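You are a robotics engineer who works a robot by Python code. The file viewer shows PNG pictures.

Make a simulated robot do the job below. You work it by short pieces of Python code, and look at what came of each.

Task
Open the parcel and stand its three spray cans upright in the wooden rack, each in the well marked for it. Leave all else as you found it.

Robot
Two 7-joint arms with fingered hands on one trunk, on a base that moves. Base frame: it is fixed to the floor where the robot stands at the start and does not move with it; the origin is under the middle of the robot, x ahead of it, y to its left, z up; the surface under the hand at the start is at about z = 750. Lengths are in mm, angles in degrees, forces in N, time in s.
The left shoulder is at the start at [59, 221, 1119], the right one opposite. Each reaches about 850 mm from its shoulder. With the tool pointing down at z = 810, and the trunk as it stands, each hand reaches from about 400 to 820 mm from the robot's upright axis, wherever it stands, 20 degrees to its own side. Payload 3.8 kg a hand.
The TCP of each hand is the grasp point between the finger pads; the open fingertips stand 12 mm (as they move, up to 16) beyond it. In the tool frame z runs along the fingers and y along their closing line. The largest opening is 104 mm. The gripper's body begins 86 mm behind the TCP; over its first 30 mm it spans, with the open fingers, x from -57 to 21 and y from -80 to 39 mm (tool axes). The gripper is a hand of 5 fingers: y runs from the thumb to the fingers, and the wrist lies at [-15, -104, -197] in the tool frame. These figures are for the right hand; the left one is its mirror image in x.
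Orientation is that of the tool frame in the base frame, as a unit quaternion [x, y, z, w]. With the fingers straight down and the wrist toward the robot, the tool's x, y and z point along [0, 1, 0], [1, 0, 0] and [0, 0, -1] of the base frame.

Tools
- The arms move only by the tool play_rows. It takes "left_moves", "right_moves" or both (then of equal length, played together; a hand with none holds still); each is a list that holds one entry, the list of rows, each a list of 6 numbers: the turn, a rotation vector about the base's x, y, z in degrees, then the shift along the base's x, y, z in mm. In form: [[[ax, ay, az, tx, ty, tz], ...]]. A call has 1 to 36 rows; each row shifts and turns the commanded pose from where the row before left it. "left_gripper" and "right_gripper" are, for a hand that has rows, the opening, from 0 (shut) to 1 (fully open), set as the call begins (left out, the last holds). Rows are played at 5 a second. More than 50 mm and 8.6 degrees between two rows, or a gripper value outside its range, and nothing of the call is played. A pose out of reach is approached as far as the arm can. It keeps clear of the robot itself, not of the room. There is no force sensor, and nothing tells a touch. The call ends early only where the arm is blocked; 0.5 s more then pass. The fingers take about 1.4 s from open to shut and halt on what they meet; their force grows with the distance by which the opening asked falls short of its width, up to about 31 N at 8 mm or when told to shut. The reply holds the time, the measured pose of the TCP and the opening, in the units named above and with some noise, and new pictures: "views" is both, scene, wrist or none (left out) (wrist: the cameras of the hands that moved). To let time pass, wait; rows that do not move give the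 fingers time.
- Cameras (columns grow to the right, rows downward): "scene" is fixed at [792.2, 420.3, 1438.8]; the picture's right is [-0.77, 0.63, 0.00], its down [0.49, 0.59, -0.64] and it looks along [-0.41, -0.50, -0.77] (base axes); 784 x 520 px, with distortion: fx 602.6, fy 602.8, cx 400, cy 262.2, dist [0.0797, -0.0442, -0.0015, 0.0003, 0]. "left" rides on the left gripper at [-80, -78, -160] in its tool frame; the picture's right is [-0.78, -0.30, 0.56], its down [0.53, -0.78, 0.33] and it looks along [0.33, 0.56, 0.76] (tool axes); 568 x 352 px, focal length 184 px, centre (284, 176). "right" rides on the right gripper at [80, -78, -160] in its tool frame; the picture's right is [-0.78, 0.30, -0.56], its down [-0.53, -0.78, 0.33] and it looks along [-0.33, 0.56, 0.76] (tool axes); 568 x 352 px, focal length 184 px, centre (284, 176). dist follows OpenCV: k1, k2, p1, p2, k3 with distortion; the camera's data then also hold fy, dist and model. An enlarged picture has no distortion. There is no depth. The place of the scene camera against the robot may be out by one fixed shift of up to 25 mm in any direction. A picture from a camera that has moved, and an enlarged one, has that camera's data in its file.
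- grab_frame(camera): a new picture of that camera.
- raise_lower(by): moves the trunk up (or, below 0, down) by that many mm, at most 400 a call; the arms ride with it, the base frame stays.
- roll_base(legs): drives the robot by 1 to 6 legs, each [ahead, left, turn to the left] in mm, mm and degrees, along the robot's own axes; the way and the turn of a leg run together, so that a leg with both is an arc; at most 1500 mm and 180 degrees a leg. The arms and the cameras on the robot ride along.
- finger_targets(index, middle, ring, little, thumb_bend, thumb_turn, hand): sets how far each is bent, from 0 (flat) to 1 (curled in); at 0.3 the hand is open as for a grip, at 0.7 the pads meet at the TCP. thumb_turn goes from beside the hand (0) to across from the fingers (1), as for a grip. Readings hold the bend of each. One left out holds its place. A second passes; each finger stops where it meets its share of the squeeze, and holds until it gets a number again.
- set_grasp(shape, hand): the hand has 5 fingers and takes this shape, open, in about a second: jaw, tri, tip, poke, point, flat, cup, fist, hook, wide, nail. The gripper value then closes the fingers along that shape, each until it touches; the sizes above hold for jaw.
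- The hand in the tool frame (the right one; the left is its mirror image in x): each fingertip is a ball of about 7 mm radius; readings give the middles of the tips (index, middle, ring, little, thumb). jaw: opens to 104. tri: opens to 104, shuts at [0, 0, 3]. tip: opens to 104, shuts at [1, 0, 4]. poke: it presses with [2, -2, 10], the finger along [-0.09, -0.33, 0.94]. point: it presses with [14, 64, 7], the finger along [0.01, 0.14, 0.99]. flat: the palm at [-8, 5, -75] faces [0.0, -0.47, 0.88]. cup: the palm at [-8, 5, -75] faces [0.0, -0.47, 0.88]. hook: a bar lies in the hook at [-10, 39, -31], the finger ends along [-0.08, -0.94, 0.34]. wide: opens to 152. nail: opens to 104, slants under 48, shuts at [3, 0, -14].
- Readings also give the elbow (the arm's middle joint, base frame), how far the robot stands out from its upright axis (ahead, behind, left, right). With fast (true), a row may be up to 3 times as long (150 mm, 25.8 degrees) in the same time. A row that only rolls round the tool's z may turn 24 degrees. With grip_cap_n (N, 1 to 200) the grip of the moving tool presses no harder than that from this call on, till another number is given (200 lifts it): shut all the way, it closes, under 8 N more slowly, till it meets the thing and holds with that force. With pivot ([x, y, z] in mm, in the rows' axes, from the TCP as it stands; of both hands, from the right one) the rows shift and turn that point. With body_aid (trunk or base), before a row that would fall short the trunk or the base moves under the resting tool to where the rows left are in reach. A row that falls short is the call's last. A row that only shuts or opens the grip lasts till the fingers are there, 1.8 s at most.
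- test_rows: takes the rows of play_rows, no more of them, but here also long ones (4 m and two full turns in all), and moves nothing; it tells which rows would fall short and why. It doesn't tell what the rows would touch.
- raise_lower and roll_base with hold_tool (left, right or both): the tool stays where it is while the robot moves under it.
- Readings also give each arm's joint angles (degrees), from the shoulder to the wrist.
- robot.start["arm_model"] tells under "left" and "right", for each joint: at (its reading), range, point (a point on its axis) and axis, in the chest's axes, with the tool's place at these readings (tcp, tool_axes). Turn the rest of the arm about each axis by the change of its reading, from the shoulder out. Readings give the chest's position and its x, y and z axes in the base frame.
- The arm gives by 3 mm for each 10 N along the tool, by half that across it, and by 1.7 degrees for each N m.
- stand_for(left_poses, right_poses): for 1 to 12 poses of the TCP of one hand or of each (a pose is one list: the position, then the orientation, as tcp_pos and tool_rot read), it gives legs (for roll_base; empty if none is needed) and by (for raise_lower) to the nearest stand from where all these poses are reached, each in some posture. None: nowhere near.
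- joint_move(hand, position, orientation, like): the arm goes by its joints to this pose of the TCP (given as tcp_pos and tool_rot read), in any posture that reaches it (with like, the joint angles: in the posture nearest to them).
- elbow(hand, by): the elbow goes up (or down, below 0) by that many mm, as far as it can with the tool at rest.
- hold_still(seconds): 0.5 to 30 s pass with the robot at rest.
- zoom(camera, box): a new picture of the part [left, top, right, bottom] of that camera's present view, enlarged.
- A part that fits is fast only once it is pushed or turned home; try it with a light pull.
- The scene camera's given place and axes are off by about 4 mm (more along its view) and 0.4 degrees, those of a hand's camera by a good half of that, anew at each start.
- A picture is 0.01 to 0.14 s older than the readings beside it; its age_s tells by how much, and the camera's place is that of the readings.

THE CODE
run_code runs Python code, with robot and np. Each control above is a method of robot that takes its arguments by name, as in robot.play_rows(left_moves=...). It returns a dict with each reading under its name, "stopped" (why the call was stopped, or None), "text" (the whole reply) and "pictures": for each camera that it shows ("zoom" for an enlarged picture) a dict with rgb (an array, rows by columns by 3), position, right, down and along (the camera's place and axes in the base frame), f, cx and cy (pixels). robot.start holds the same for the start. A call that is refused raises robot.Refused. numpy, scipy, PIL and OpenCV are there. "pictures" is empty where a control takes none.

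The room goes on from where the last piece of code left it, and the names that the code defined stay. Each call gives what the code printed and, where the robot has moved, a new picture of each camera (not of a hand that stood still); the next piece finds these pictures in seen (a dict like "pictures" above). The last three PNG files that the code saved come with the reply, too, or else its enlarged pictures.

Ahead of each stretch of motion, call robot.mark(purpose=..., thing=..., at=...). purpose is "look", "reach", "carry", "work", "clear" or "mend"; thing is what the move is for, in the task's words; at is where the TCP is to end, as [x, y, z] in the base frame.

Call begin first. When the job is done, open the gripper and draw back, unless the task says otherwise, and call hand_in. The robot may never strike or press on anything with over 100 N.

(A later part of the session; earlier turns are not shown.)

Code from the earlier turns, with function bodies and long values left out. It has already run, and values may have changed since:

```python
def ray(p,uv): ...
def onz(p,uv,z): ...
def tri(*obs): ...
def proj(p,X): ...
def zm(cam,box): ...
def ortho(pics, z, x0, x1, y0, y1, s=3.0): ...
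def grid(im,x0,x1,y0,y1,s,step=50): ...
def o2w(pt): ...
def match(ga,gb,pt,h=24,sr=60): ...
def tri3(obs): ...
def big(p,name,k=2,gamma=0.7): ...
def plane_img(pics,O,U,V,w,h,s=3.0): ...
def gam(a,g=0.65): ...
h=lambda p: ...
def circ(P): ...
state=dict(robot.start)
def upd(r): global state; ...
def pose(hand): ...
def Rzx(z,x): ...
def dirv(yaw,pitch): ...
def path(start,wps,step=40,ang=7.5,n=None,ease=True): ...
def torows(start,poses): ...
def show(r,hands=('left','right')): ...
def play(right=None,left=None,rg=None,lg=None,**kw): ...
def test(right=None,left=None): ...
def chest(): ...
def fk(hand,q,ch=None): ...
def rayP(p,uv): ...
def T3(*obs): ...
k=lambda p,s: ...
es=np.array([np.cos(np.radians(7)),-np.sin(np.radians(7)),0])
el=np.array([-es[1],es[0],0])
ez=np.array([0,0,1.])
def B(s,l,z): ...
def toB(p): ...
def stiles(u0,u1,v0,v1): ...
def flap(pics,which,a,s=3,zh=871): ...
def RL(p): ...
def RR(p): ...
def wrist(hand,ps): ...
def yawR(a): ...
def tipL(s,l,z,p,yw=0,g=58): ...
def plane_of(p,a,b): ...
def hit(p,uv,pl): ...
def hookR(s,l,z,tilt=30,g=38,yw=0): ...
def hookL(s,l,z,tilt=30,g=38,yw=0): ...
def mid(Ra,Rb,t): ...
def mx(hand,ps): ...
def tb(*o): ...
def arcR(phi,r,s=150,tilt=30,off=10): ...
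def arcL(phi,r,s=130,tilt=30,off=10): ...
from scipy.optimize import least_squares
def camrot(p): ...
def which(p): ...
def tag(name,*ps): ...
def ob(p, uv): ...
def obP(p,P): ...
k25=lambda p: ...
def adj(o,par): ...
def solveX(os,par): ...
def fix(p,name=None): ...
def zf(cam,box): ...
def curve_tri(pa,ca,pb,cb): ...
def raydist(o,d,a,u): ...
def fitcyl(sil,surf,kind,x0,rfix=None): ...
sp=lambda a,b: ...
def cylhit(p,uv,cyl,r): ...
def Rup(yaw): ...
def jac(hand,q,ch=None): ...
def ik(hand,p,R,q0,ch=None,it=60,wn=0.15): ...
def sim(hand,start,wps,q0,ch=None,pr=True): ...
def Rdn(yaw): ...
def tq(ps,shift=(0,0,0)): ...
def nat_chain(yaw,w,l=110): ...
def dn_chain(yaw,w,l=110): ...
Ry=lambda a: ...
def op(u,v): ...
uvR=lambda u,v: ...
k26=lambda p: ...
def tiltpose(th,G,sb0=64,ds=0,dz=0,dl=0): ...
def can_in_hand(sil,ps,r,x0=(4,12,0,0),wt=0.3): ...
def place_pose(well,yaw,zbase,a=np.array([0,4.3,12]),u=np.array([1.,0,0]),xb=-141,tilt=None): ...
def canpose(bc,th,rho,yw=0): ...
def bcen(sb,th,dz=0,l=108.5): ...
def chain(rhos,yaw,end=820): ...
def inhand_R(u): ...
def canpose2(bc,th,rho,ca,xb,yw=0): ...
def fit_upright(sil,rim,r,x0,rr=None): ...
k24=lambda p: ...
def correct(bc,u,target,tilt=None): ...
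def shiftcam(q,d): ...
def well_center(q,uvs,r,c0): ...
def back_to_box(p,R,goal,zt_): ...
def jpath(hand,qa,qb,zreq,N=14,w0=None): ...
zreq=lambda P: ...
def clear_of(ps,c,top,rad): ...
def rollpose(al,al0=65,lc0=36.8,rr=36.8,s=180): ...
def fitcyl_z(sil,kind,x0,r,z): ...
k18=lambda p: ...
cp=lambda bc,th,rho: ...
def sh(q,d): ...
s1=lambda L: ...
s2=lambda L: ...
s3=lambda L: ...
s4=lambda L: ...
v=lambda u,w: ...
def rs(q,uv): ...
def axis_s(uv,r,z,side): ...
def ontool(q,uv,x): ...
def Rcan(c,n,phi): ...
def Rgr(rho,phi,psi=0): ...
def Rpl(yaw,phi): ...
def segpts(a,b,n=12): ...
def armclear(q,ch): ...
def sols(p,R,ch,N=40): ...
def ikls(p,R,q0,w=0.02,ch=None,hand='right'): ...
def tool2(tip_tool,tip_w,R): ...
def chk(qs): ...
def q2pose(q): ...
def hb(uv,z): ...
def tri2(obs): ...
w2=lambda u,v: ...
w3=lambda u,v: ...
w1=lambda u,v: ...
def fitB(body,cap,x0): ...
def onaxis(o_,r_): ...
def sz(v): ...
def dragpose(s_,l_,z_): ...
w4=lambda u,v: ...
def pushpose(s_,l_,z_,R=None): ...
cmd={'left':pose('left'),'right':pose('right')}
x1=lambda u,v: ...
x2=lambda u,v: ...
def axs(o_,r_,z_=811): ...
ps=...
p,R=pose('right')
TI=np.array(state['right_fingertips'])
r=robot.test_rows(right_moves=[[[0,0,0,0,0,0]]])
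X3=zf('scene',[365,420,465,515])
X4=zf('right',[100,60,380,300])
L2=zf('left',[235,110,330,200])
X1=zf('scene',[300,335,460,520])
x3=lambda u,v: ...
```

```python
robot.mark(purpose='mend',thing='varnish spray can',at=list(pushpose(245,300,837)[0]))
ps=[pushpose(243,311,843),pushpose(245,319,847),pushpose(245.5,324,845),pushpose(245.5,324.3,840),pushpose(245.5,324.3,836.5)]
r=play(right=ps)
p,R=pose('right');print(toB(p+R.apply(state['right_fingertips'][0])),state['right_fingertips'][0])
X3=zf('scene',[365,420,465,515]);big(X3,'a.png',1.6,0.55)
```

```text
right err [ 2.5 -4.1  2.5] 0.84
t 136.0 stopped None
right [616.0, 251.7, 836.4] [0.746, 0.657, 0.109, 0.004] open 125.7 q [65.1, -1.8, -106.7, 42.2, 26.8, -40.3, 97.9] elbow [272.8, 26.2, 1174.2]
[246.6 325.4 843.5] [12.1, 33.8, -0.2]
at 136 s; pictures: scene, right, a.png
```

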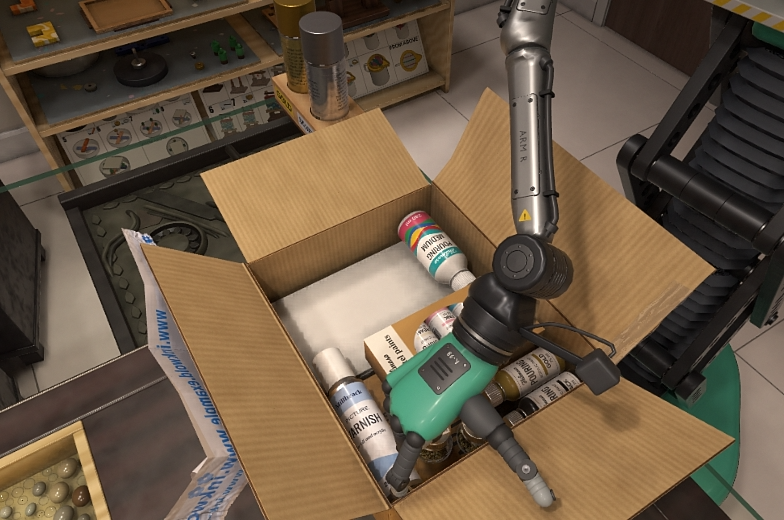

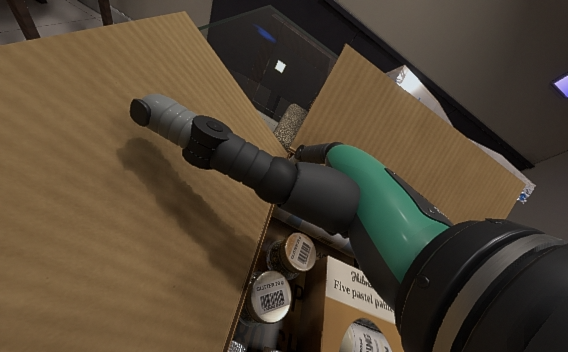

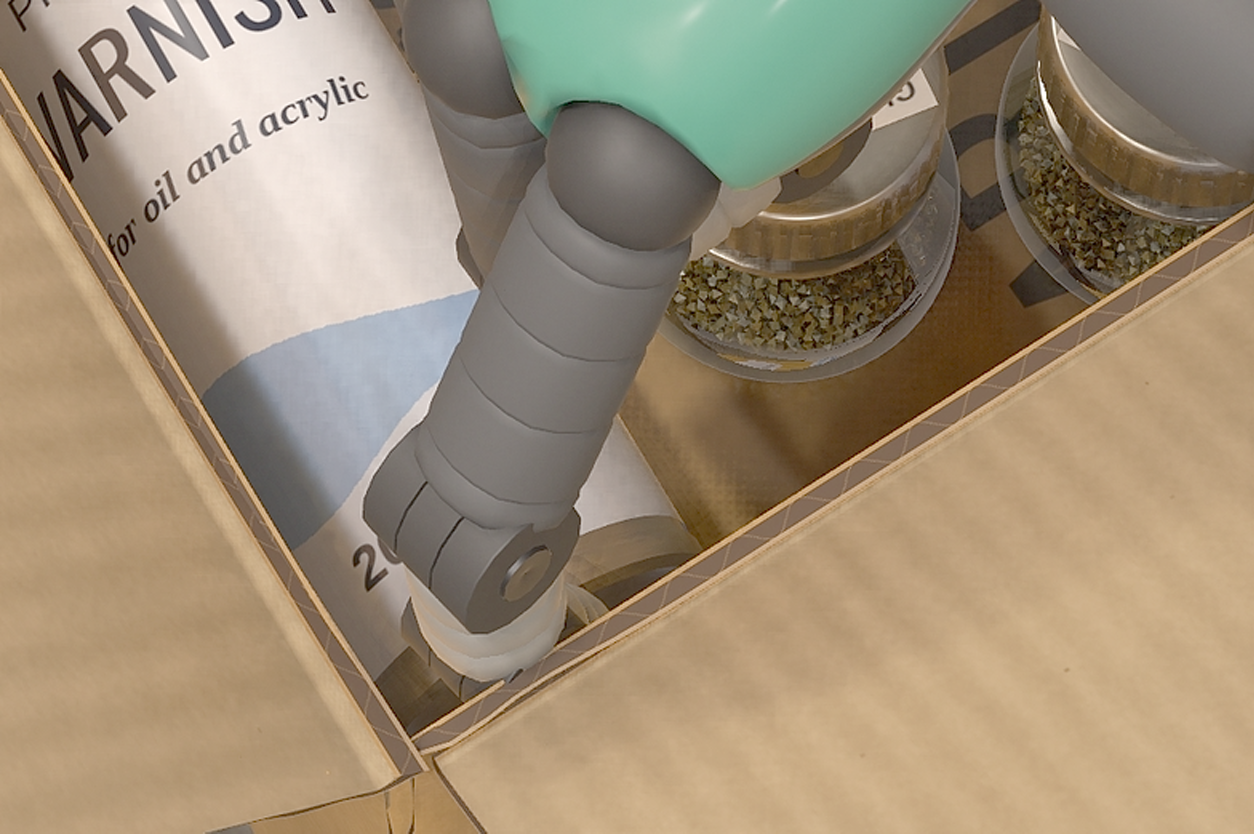

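```python
r=robot.test_rows(right_moves=[[[0,0,0,0,0,0]]]);print([toB(np.array(t)).round(1) for t in r['right fingertips at the last pose, as now bent (base frame)']])
g=robot.grab_frame(camera='right');print([k_ for k_ in g.keys()]);print(g['text'][:600])
X3=zf('scene',[365,420,465,515]);big(X3,'a.png',1.6,0.55)
```

```text
[array([244.5, 331.3, 841. ]), array([195.9, 300.1, 888. ]), array([192.8, 284.6, 890. ]), array([192.2, 272.5, 892. ]), array([170. , 412.8, 925. ])]
['stopped', 'text', 'taken', 'pictures']
taken
at 136 s; pictures: scene, a.png
```

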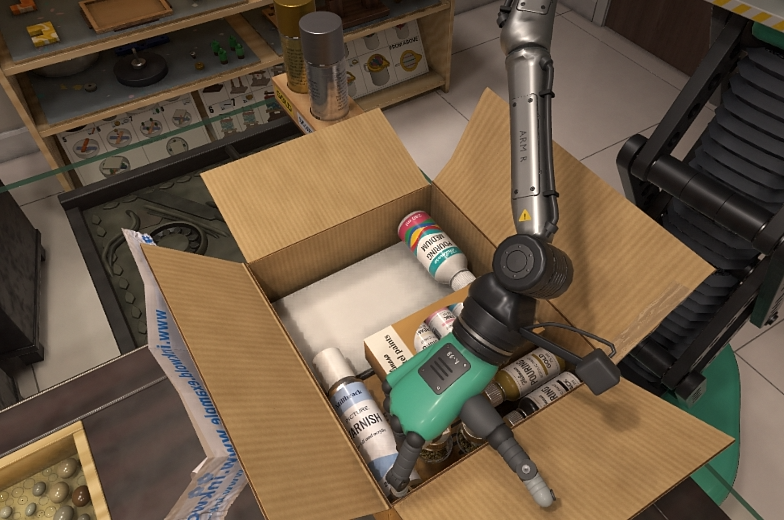

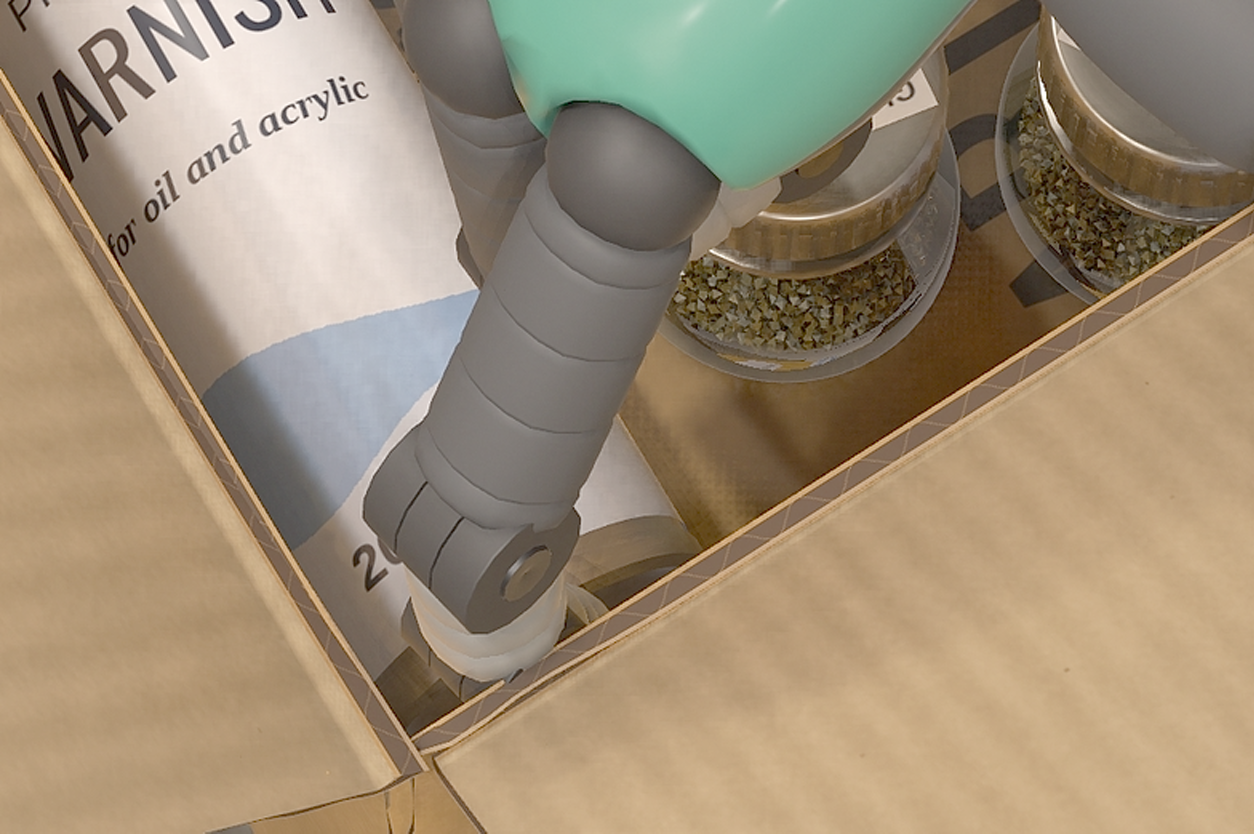

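```python
tI=np.array(state['right_fingertips'][0])
robot.mark(purpose='work',thing='varnish spray can',at=list(pushpose(245,305,834)[0]))
ps=[pushpose(245.5,324.3,843),pushpose(245.5,324,839),pushpose(245.5,323.8,836),pushpose(245.5,322,834.5),pushpose(245.5,316,834),pushpose(245.5,309,833.5)]
r=play(right=ps)
p,R=pose('right');print(toB(p+R.apply(state['right_fingertips'][0])),state['right_fingertips'][0])
X3=zf('scene',[355,410,465,515]);big(X3,'a.png',1.6,0.55)
```

```text
right err [ 0.9  1.9 -2.4] 0.36
t 137.5 stopped None
right [613.8, 237.0, 824.2] [0.74, 0.664, 0.107, 0.001] open 124.5 q [63.3, 1.4, -103.6, 44.4, 23.9, -39.4, 96.2] elbow [268.3, 10.3, 1167.1]
[248.5 314.4 831.1] [15.2, 36.2, 0.7]
at 138 s; pictures: scene, right, a.png
```

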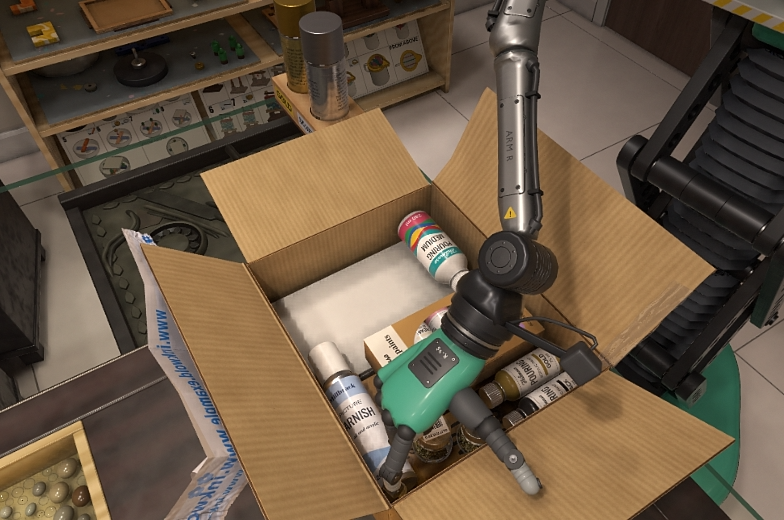

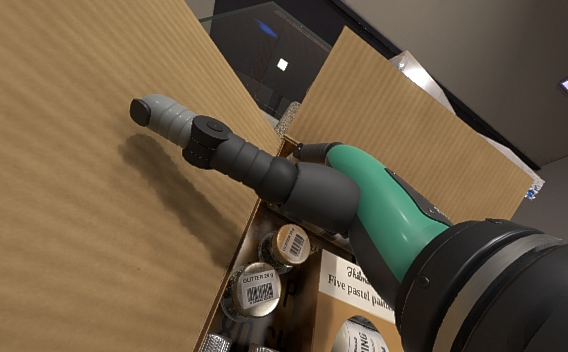

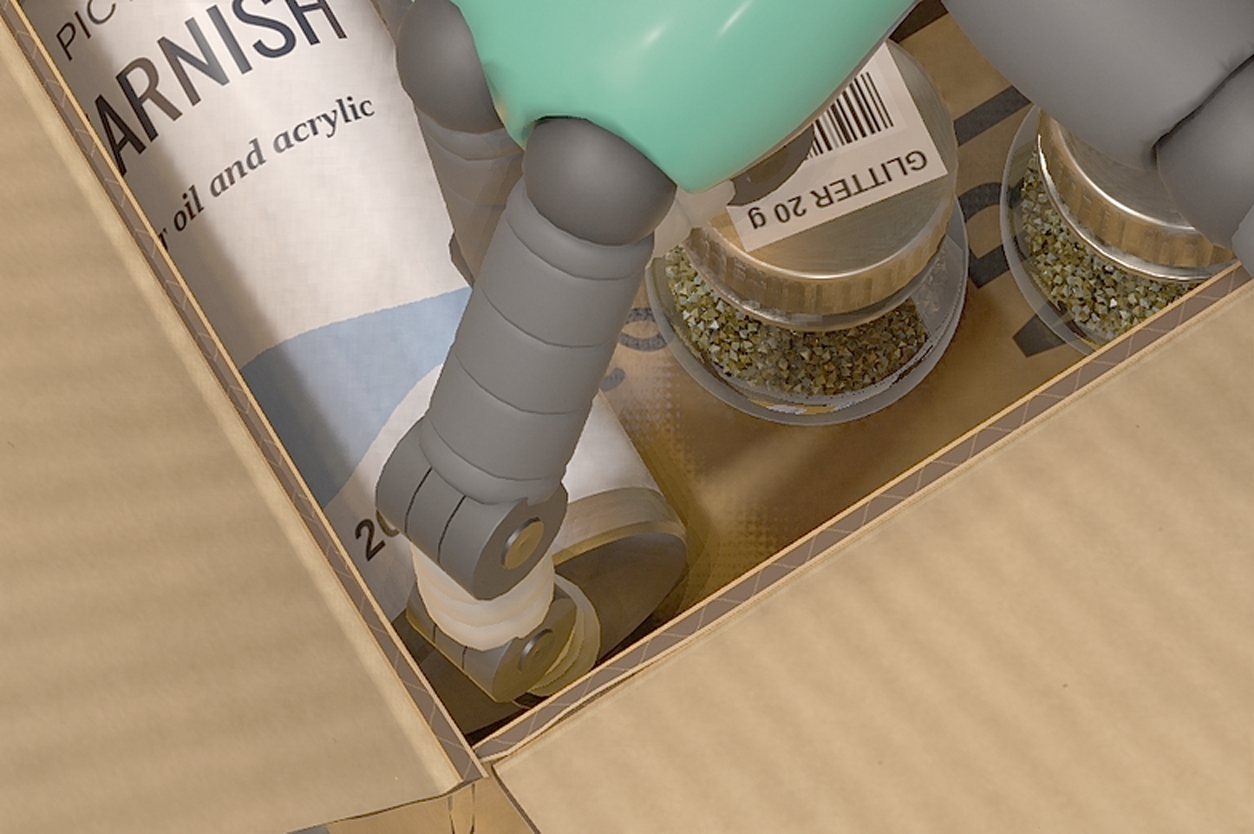

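```python
p,R=cmd['right']
robot.mark(purpose='work',thing='varnish spray can',at=list(p-el*92))
ps=[(p-el*d-ez*z_-es*s_,R) for d,z_,s_ in ((3,1.5,0),(11,3.5,0.3),(22,4.5,0.6),(33,5,1),(43,5,1.3),(50,5,1.5))]
r=play(right=ps)
p,R=pose('right');print(toB(p+R.apply(state['right_fingertips'][0])),state['right_fingertips'][0])
X1=zf('scene',[270,280,470,510]);big(X1,'a.png',2,0.6)
```

```text
right err [ 1.5  2.2 -1. ] 0.36
t 139.1 stopped None
right [606.9, 187.8, 820.6] [0.74, 0.664, 0.107, 0.001] open 124.5 q [63.3, 11.6, -102.9, 55.2, 20.1, -39.8, 98.2] elbow [271.3, -42.2, 1163.7]
[248.6 264.8 826.9] [15.2, 37.1, 1.4]
at 139 s; pictures: scene, right, a.png
```

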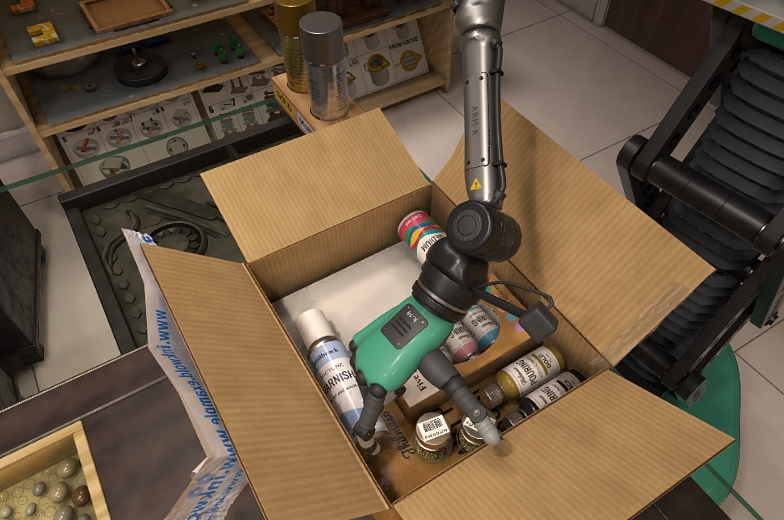

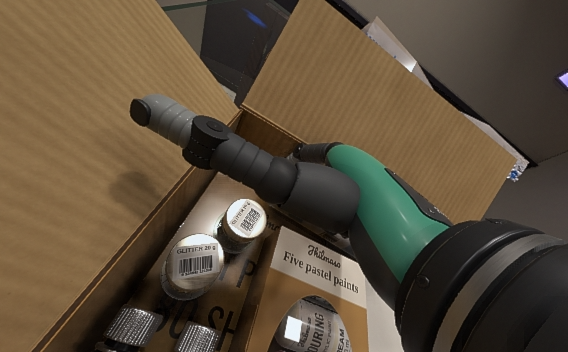

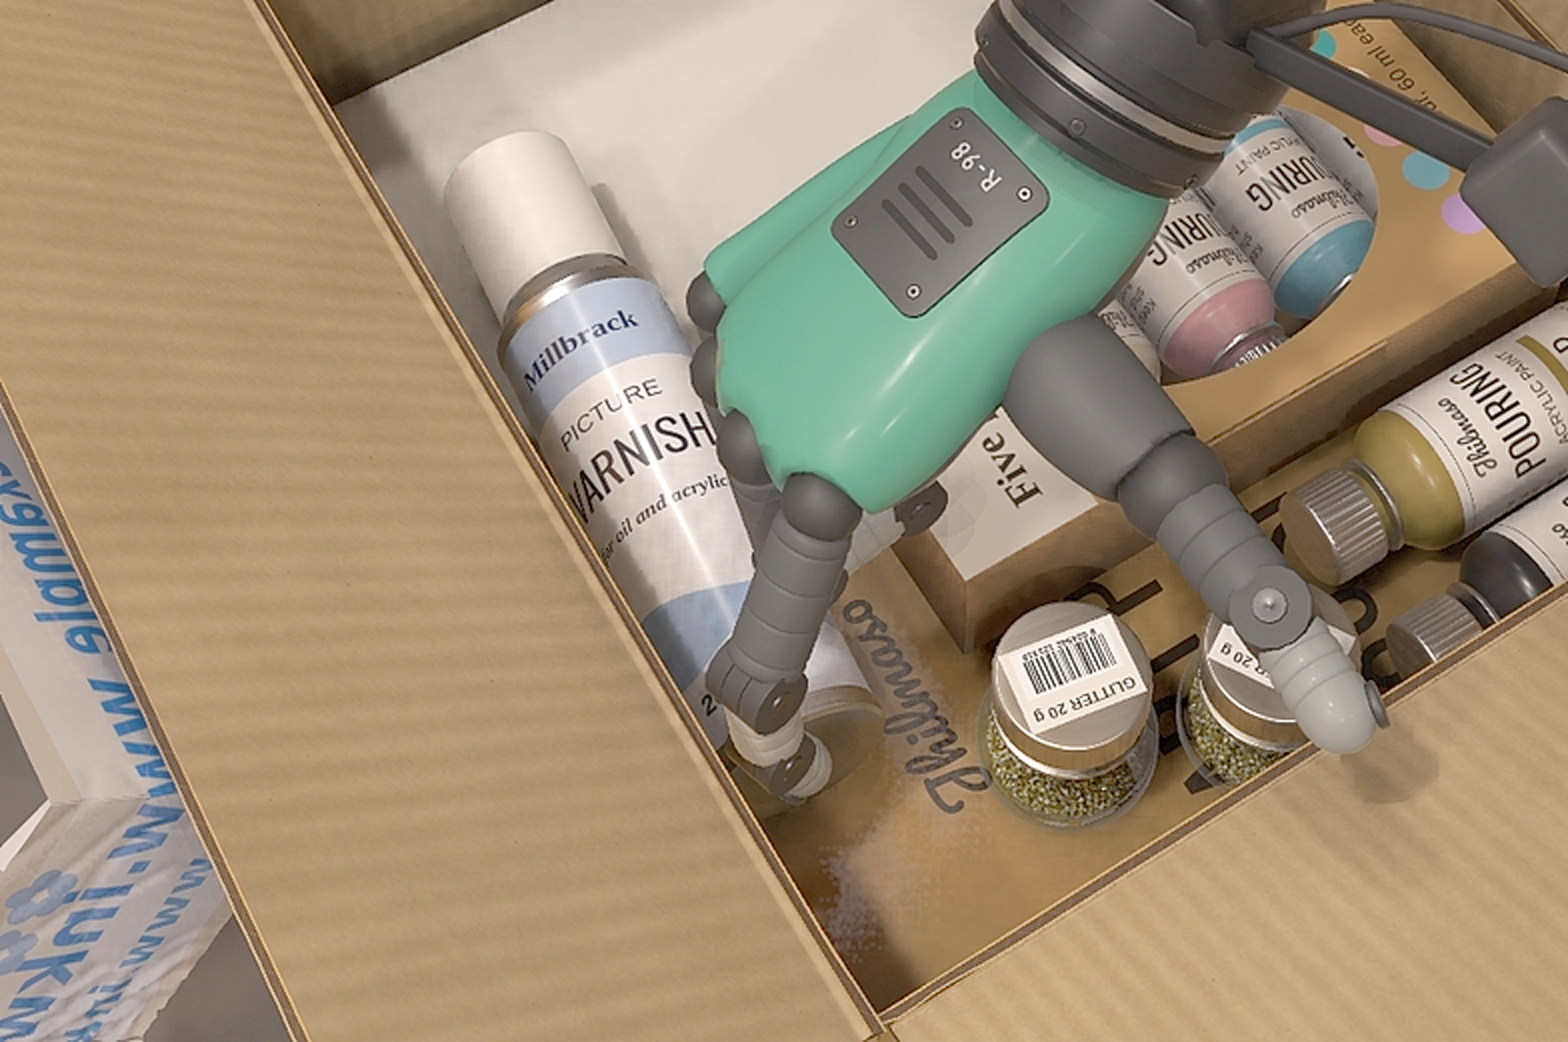

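```python
x1=lambda u,v:(X1,(u/2,v/2))
for uv,r_ in [((568,148),17.3),((622,255),17.3),((446,200),17.3),((500,320),17.3),((665,295),22.4),((500,355),22.4),((835,630),22.4),((875,700),22.4)]: print(uv,axs(x1(*uv),r_,810))
```

```text
(568, 148) ([np.float64(191.7), np.float64(227.3)], 75)
(622, 255) ([np.float64(195.8), np.float64(231.4)], 113)
(446, 200) ([np.float64(227.4), np.float64(262.6)], 72)
(500, 320) ([np.float64(232.2), np.float64(267.4)], 114)
(665, 295) ([np.float64(187.0), np.float64(233.2)], 130)
(500, 355) ([np.float64(231.8), np.float64(277.3)], 123)
(835, 630) ([np.float64(198.6), np.float64(244.6)], 234)
(875, 700) ([np.float64(199.9), np.float64(245.9)], 254)
at 139 s; pictures: none, as the robot has not moved
```

```python
p,R=cmd['right']
ps=[(p-el*d-ez*z_,R) for d,z_ in ((5,0),(17,0.3),(30,0.6),(42,1),(51,1),(55,1))]
r=play(right=ps)
p,R=pose('right');print(toB(p+R.apply(state['right_fingertips'][0])),state['right_fingertips'][0])
X1=zf('scene',[250,240,450,470]);big(X1,'a.png',2,0.6)
```

```text
right err [ 1.5  1.9 -0.1] 0.2
t 140.9 stopped None
right [600.2, 133.0, 820.5] [0.741, 0.663, 0.106, 0.001] open 124.5 q [64.6, 21.3, -104.4, 64.1, 18.4, -38.6, 100.0] elbow [263.6, -88.8, 1172.7]
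[247.4 209.4 826.8] [15.1, 35.8, 1.2]
at 141 s; pictures: scene, right, a.png
```

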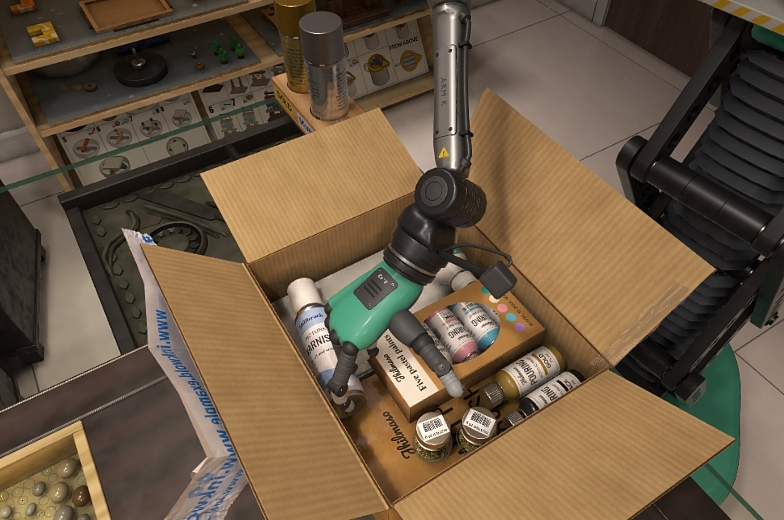

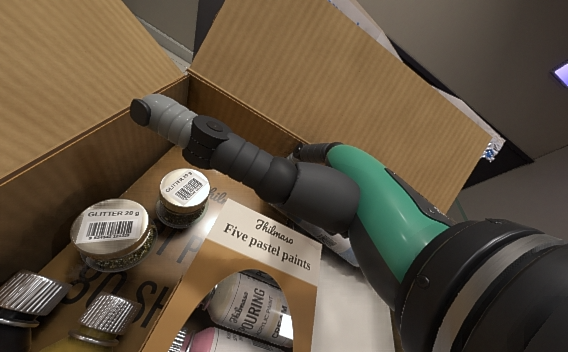

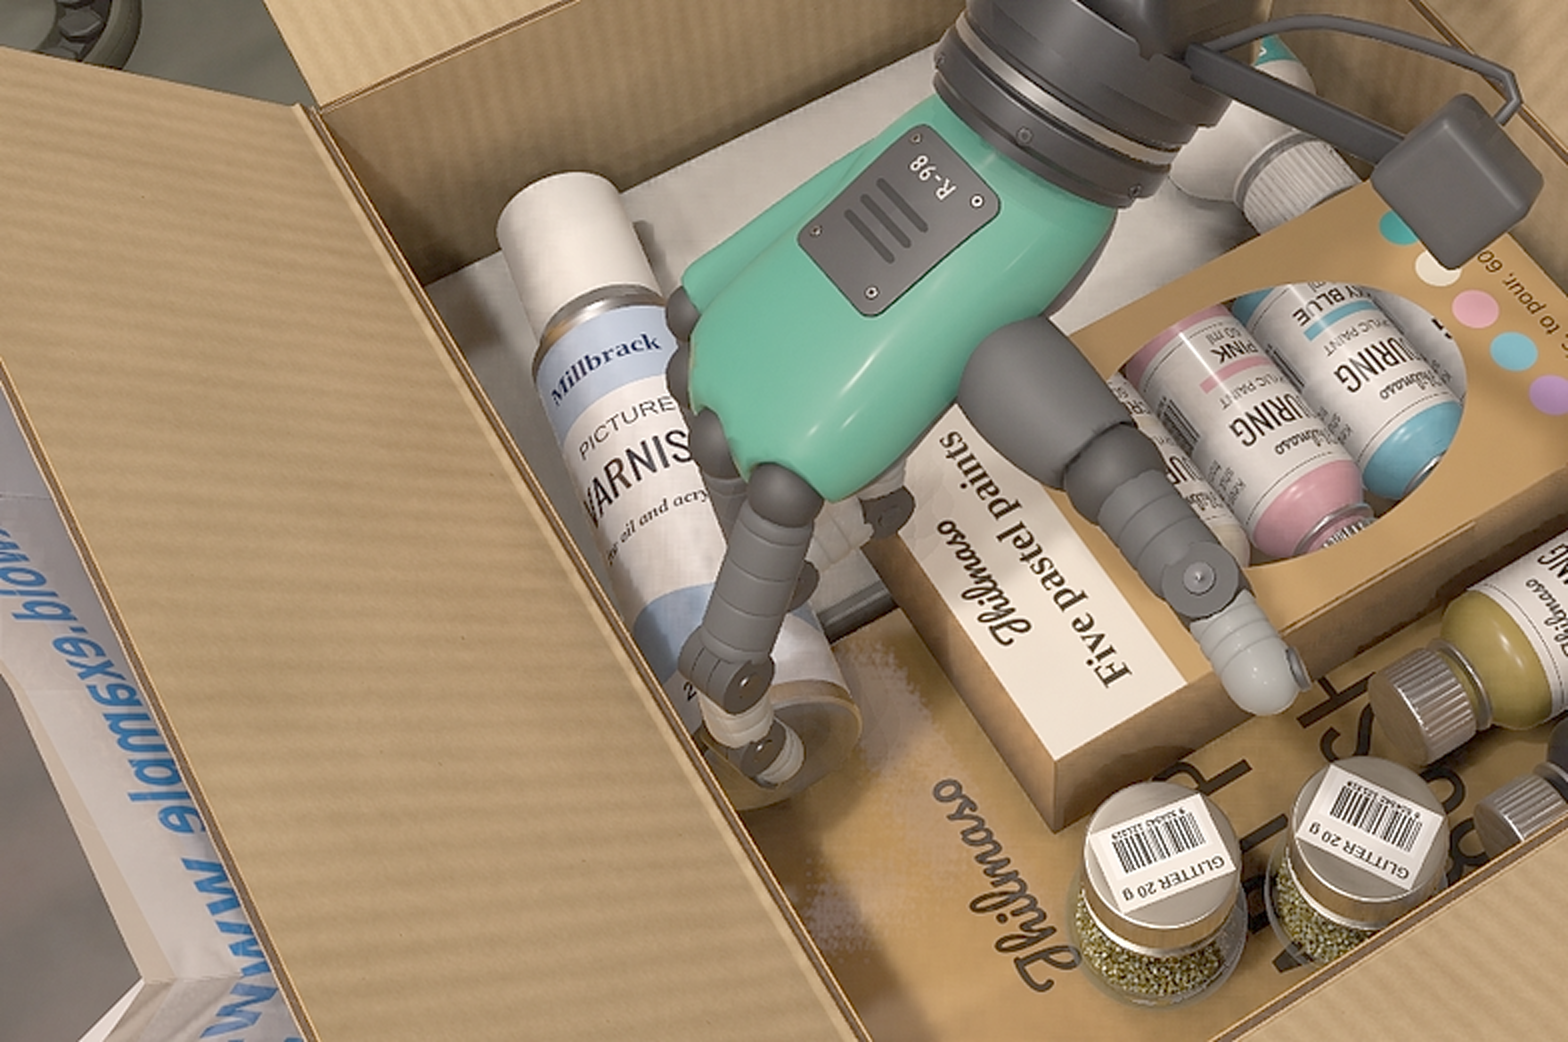

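```python
x1=lambda u,v:(X1,(u/2,v/2))
for uv,r_ in [((618,195),17.3),((660,288),17.3),((498,240),17.3),((538,335),17.3),((534,378),22.4),((635,620),22.4),((848,685),22.4)]: print(uv,axs(x1(*uv),r_,809))
print('far wall inner',[toB(onz(*x1(*uv),864.5)).round(1) for uv in [(322,115),(430,295),(560,520),(740,815)]])
print('base centre',toB(onz(*x1(783,750),811)))
```

```text
(618, 195) ([np.float64(179.4), np.float64(215.2)], 26)
(660, 288) ([np.float64(184.7), np.float64(220.4)], 62)
(498, 240) ([np.float64(215.4), np.float64(250.7)], 22)
(538, 335) ([np.float64(220.4), np.float64(255.7)], 58)
(534, 378) ([np.float64(222.4), np.float64(268.0)], 70)
(635, 620) ([np.float64(233.6), np.float64(279.1)], 150)
(848, 685) ([np.float64(197.3), np.float64(243.3)], 195)
far wall inner [array([265.8,   2.1, 864.5]), array([266.6,  71.5, 864.5]), array([268.4, 148.1, 864.5]), array([268.8, 236.4, 864.5])]
base centre [242.9 202.4 811. ]
at 141 s; pictures: none, as the robot has not moved
```

```python
p,R=cmd['right']
robot.mark(purpose='work',thing='varnish spray can',at=list(p-es*26))
ps=[(p-es*d-el*l_,R) for d,l_ in ((3,0.5),(9,0.8),(15,1),(21,1),(25,1),(26,1))]
r=play(right=ps)
p,R=pose('right');print(toB(p+R.apply(state['right_fingertips'][0])),state['right_fingertips'][0])
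X1=zf('scene',[250,240,450,470]);big(X1,'a.png',2,0.6)
```

```text
right err [0.7 0.4 0.8] 0.2
t 142.4 stopped None
right [573.4, 133.6, 821.4] [0.741, 0.663, 0.106, 0.001] open 124.5 q [63.4, 24.9, -103.7, 72.0, 14.5, -42.9, 102.8] elbow [256.6, -106.1, 1172.6]
[220.7 206.7 827.7] [15.1, 35.8, 1.2]
at 142 s; pictures: scene, right, a.png
```

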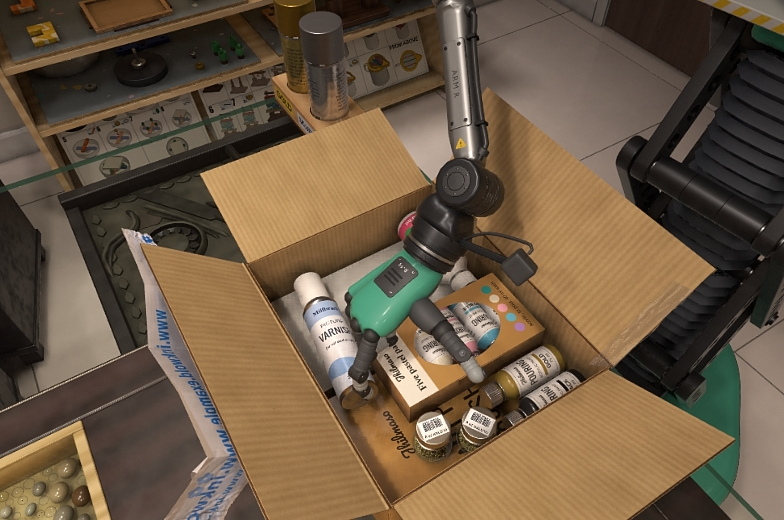

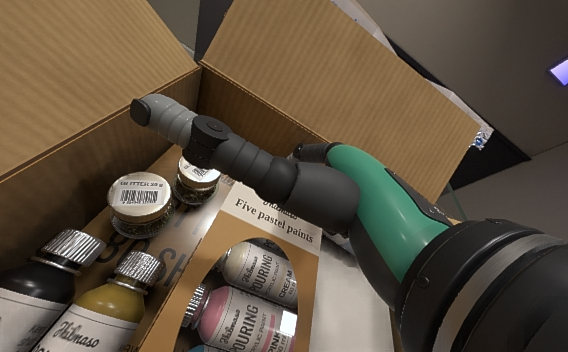

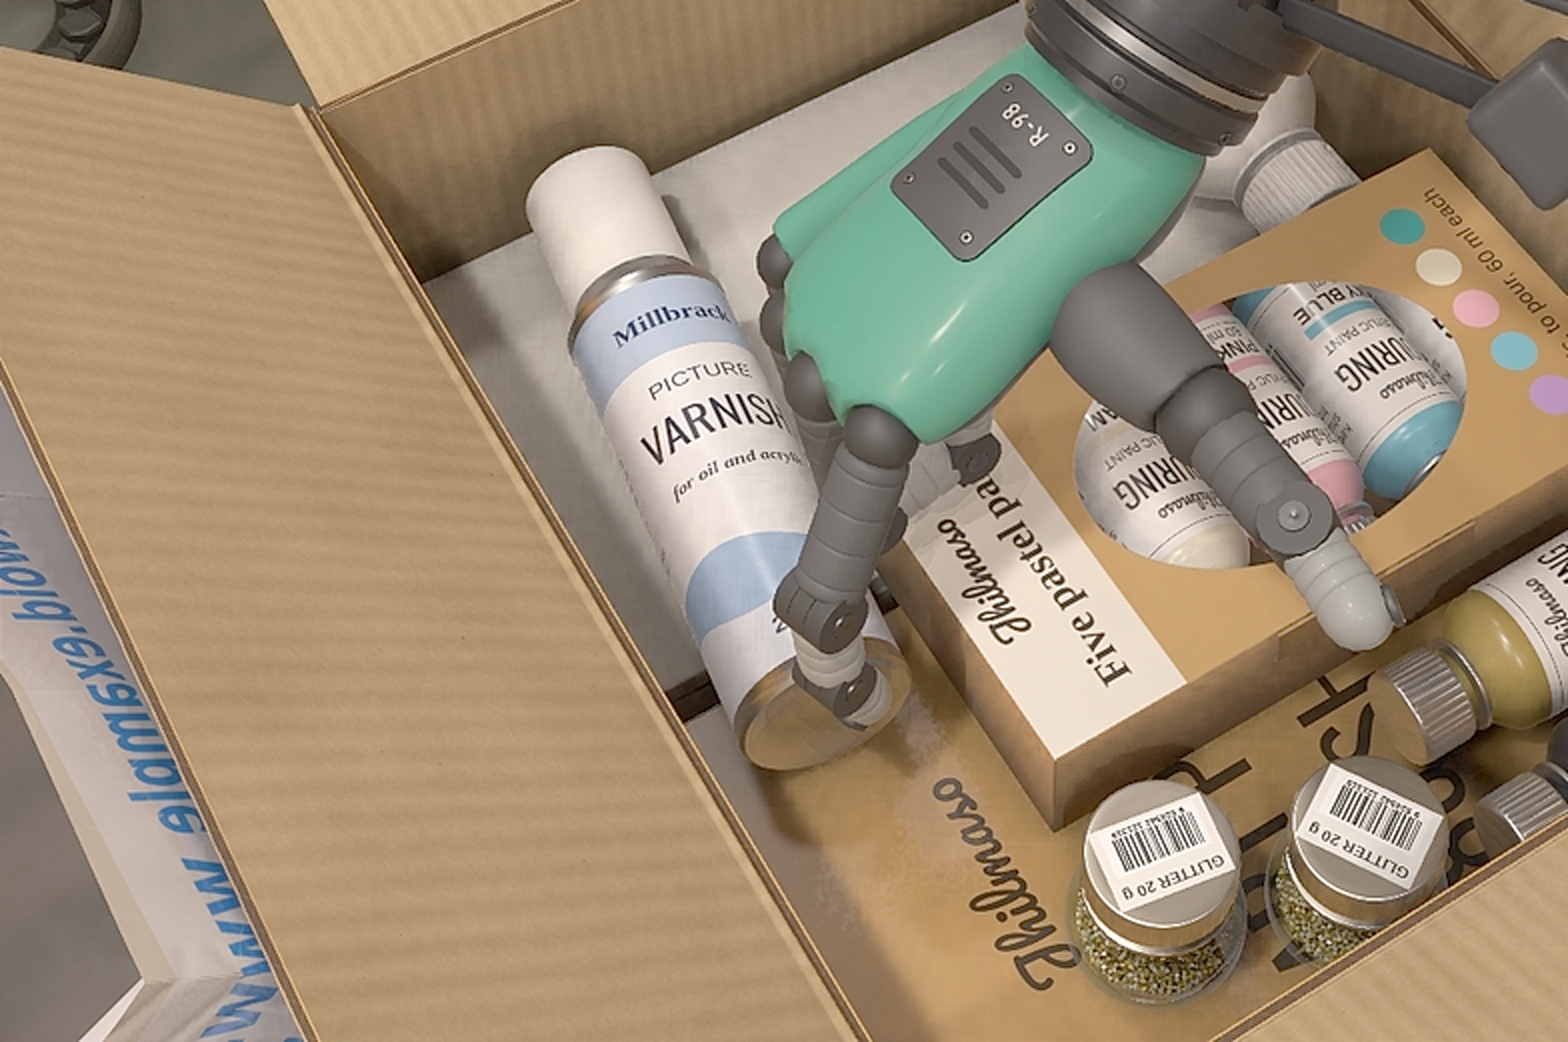

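```python
x1=lambda u,v:(X1,(u/2,v/2))
for uv,r_ in [((647,168),17.3),((690,258),17.3),((527,212),17.3),((570,312),17.3),((570,348),22.4),((738,738),22.4),((900,655),22.4)]: print(uv,axs(x1(*uv),r_,809))
print('base centre',toB(onz(*x1(826,713),811)))
Rg=Rgr(15,15,-8)
pg=B(214,100,809)
zg=Rg.apply([0,0,1])
p,R=cmd['right']
hov=pg+ez*72-es*16+el*4
robot.mark(purpose='reach',thing='varnish spray can',at=list(pg))
ps=path((p,R),[(p+el*3+ez*14,R),(p+ez*48-el*6,mid(R,Rg,0.3)),(hov,Rg)],step=20,ang=6)
print(len(ps),tq(ps),tq(ps+[(pg,Rg)]))
```

```text
(647, 168) ([np.float64(167.8), np.float64(203.8)], 22)
(690, 258) ([np.float64(172.7), np.float64(208.6)], 57)
(527, 212) ([np.float64(204.0), np.float64(239.5)], 18)
(570, 312) ([np.float64(209.5), np.float64(244.9)], 55)
(570, 348) ([np.float64(209.7), np.float64(255.5)], 66)
(738, 738) ([np.float64(227.4), np.float64(273.0)], 193)
(900, 655) ([np.float64(182.0), np.float64(228.2)], 195)
base centre [229.1 199.5 811. ]
8 ok ok
at 142 s; pictures: scene
```

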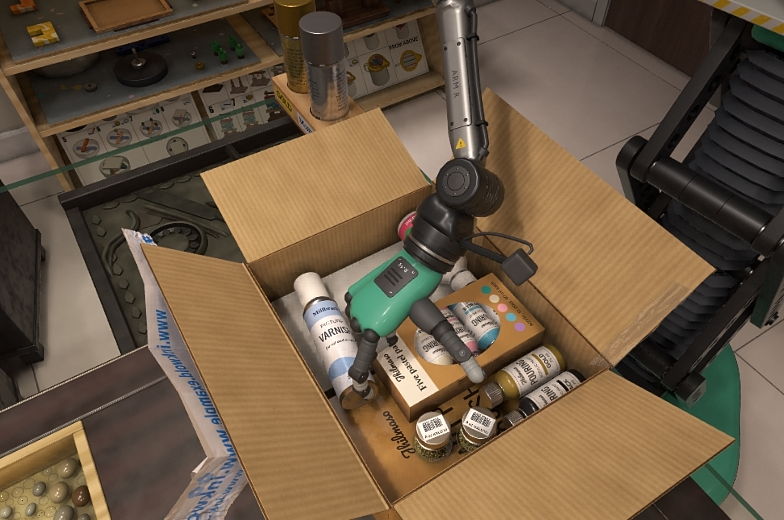

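```python
r=play(right=ps,rg=0.6)
print(state['right_fingertips'],state['right_shape'])
Y1=zf('right',[200,170,400,340]);big(Y1,'a.png',2.4,0.6)
Y2=zf('scene',[260,230,440,430]);big(Y2,'b.png',2,0.6)
```

```text
right err [ 0.1 -0.1  0.8] 0.13
t 144.5 stopped None
right [575.3, 45.0, 881.8] [0.769, 0.612, 0.182, 0.023] open 61.4 q [65.0, 43.1, -101.2, 88.9, 3.3, -45.0, 114.0] elbow [222.5, -189.8, 1199.6]
[[5.7, 38.4, 4.3], [-11.2, 38.4, 3.7], [-26.9, 37.8, 0.0], [-43.2, 40.9, -11.9], [0.3, -40.4, 2.9]] jaw
at 145 s; pictures: scene, right, a.png, b.png
```

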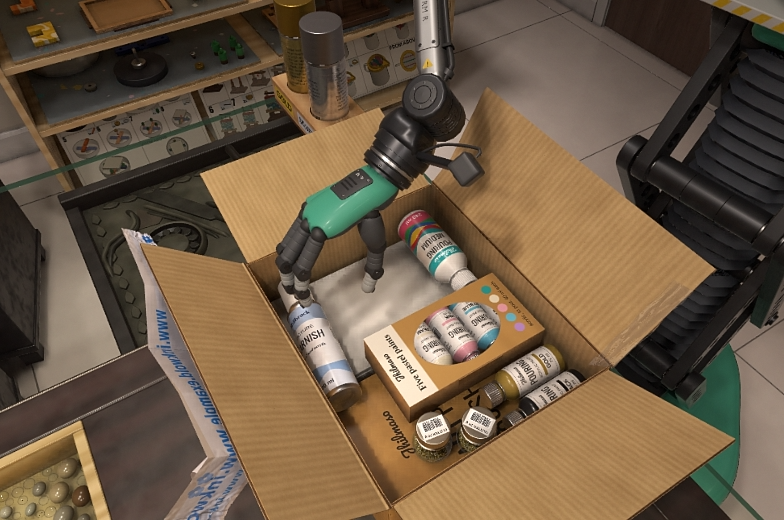

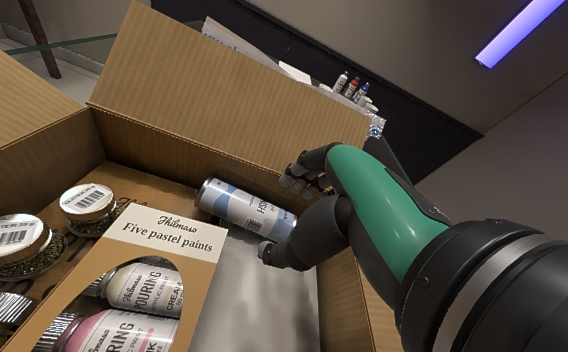

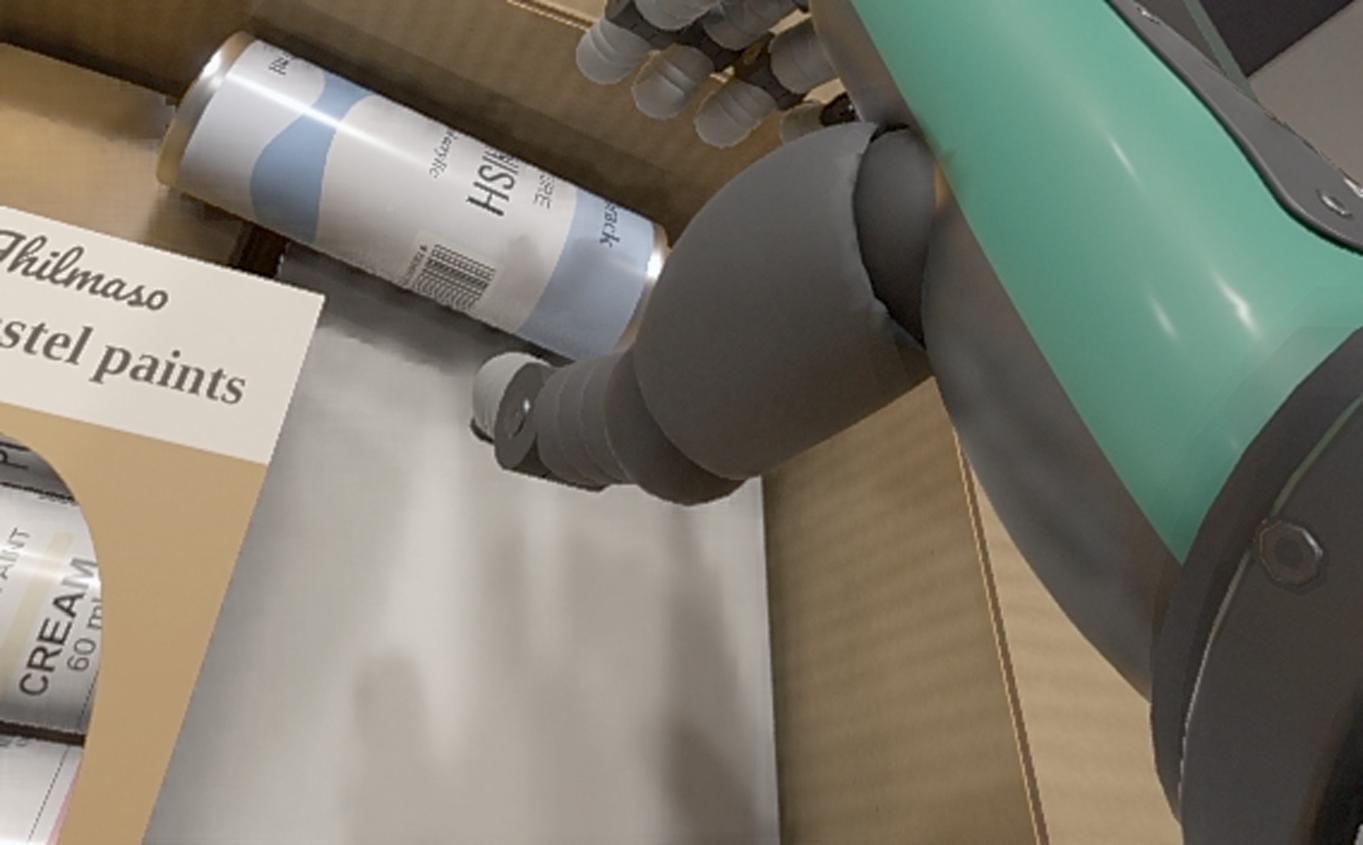

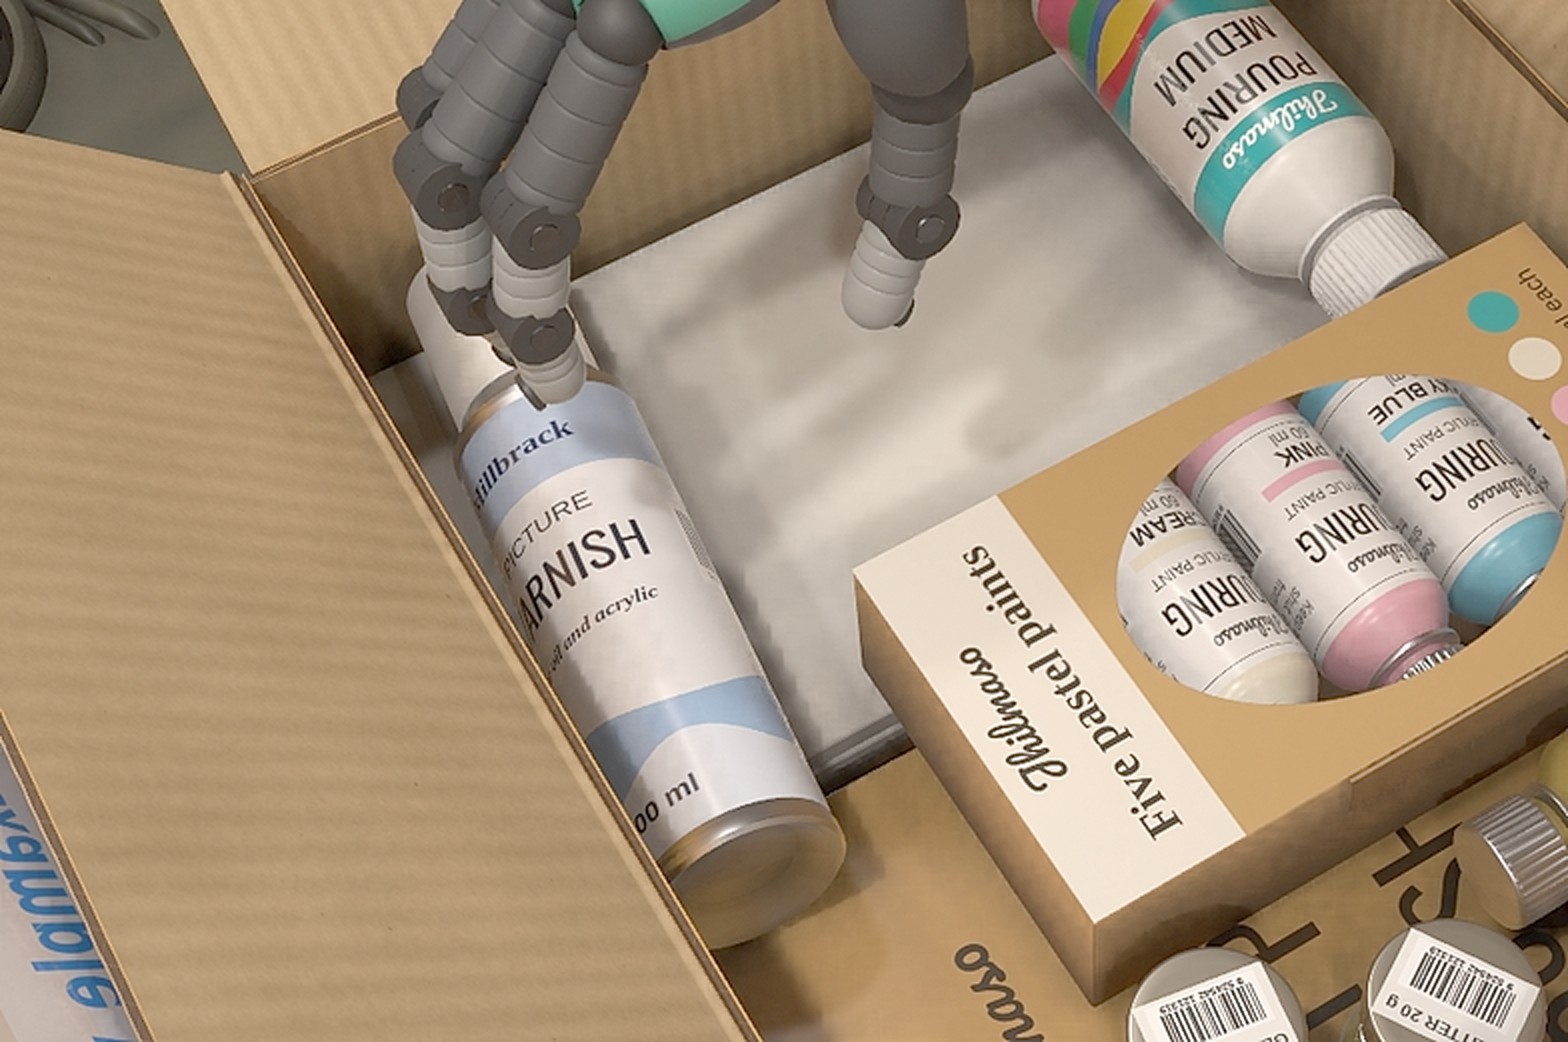

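```python
y1=lambda u,v:(Y1,(u/2.4,v/2.4));y2=lambda u,v:(Y2,(u/2,v/2))
def fitB(body,cap,x0,l0=100):
    rb=[ray(*o) for o in body];rc=[ray(*o) for o in cap]
    def mk(x): 
        a=B(x[0],l0,x[1]);u=el+es*x[2]+ez*x[3];return a,u/np.linalg.norm(u)
    def f(x):
        a,u=mk(x);return [raydist(o,d,a,u)-x[4] for o,d in rb]+[raydist(o,d,a,u)-x[5] for o,d in rc]+[0.5*(x[4]-22.4),0.5*(x[5]-17.3)]
    s=least_squares(f,x0);print('s,z at l0',s.x[:2],'yaw,pitch',np.degrees(s.x[2:4]),'R',s.x[4:],s.fun);return mk(s.x)
aV,uV=fitB([y1(255,38),y1(648,220),y1(178,190),y1(570,358),y2(632,397),y2(828,805),y2(456,465),y2(500,555)],[y2(407,305),y2(455,425),y2(592,360)],[228,809,0.15,0,22.4,17.3])
print('base',onaxis(y1(188,95),22.4),onaxis(y2(735,843),22.4),'top end',onaxis(y1(660,270),22.4),onaxis(y2(500,405),22.4))
print('set corner',toB(tri2([y1(325,296),y2(853,571)])[0]),tri2([y1(325,296),y2(853,571)])[1])
print('far wall top hand',toB(onz(*y1(512,2),864.5)),toB(onz(*y1(585,30),864.5)),'right wall',toB(onz(*y1(955,440),864.5)),toB(onz(*y1(1035,840),864.5)))
Y3=zf('right',[80,90,300,210]);big(Y3,'a.png',2.4,0.6)
```

```text
s,z at l0 [233.5 808.6] yaw,pitch [7.4 2.3] R [22.1 17.9] [ 0.3  0.3  0.4  0.3  0.1 -0.4 -0.  -1.1 -0.2  0.7 -0.4 -0.2  0.3]
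base [233.4 193.4 831.1] [248.2 194.7 834.6] top end [225.   61.8 829.2] [238.2  62.6 827.5]
set corner [192.4 146.5 828.4] [np.float64(0.2), np.float64(0.2)]
far wall top hand [269.6 124.4 864.5] [268.8 102.8 864.5] right wall [179.1   2.7 864.5] [109.7   4.  864.5]
at 145 s; pictures: a.png
```

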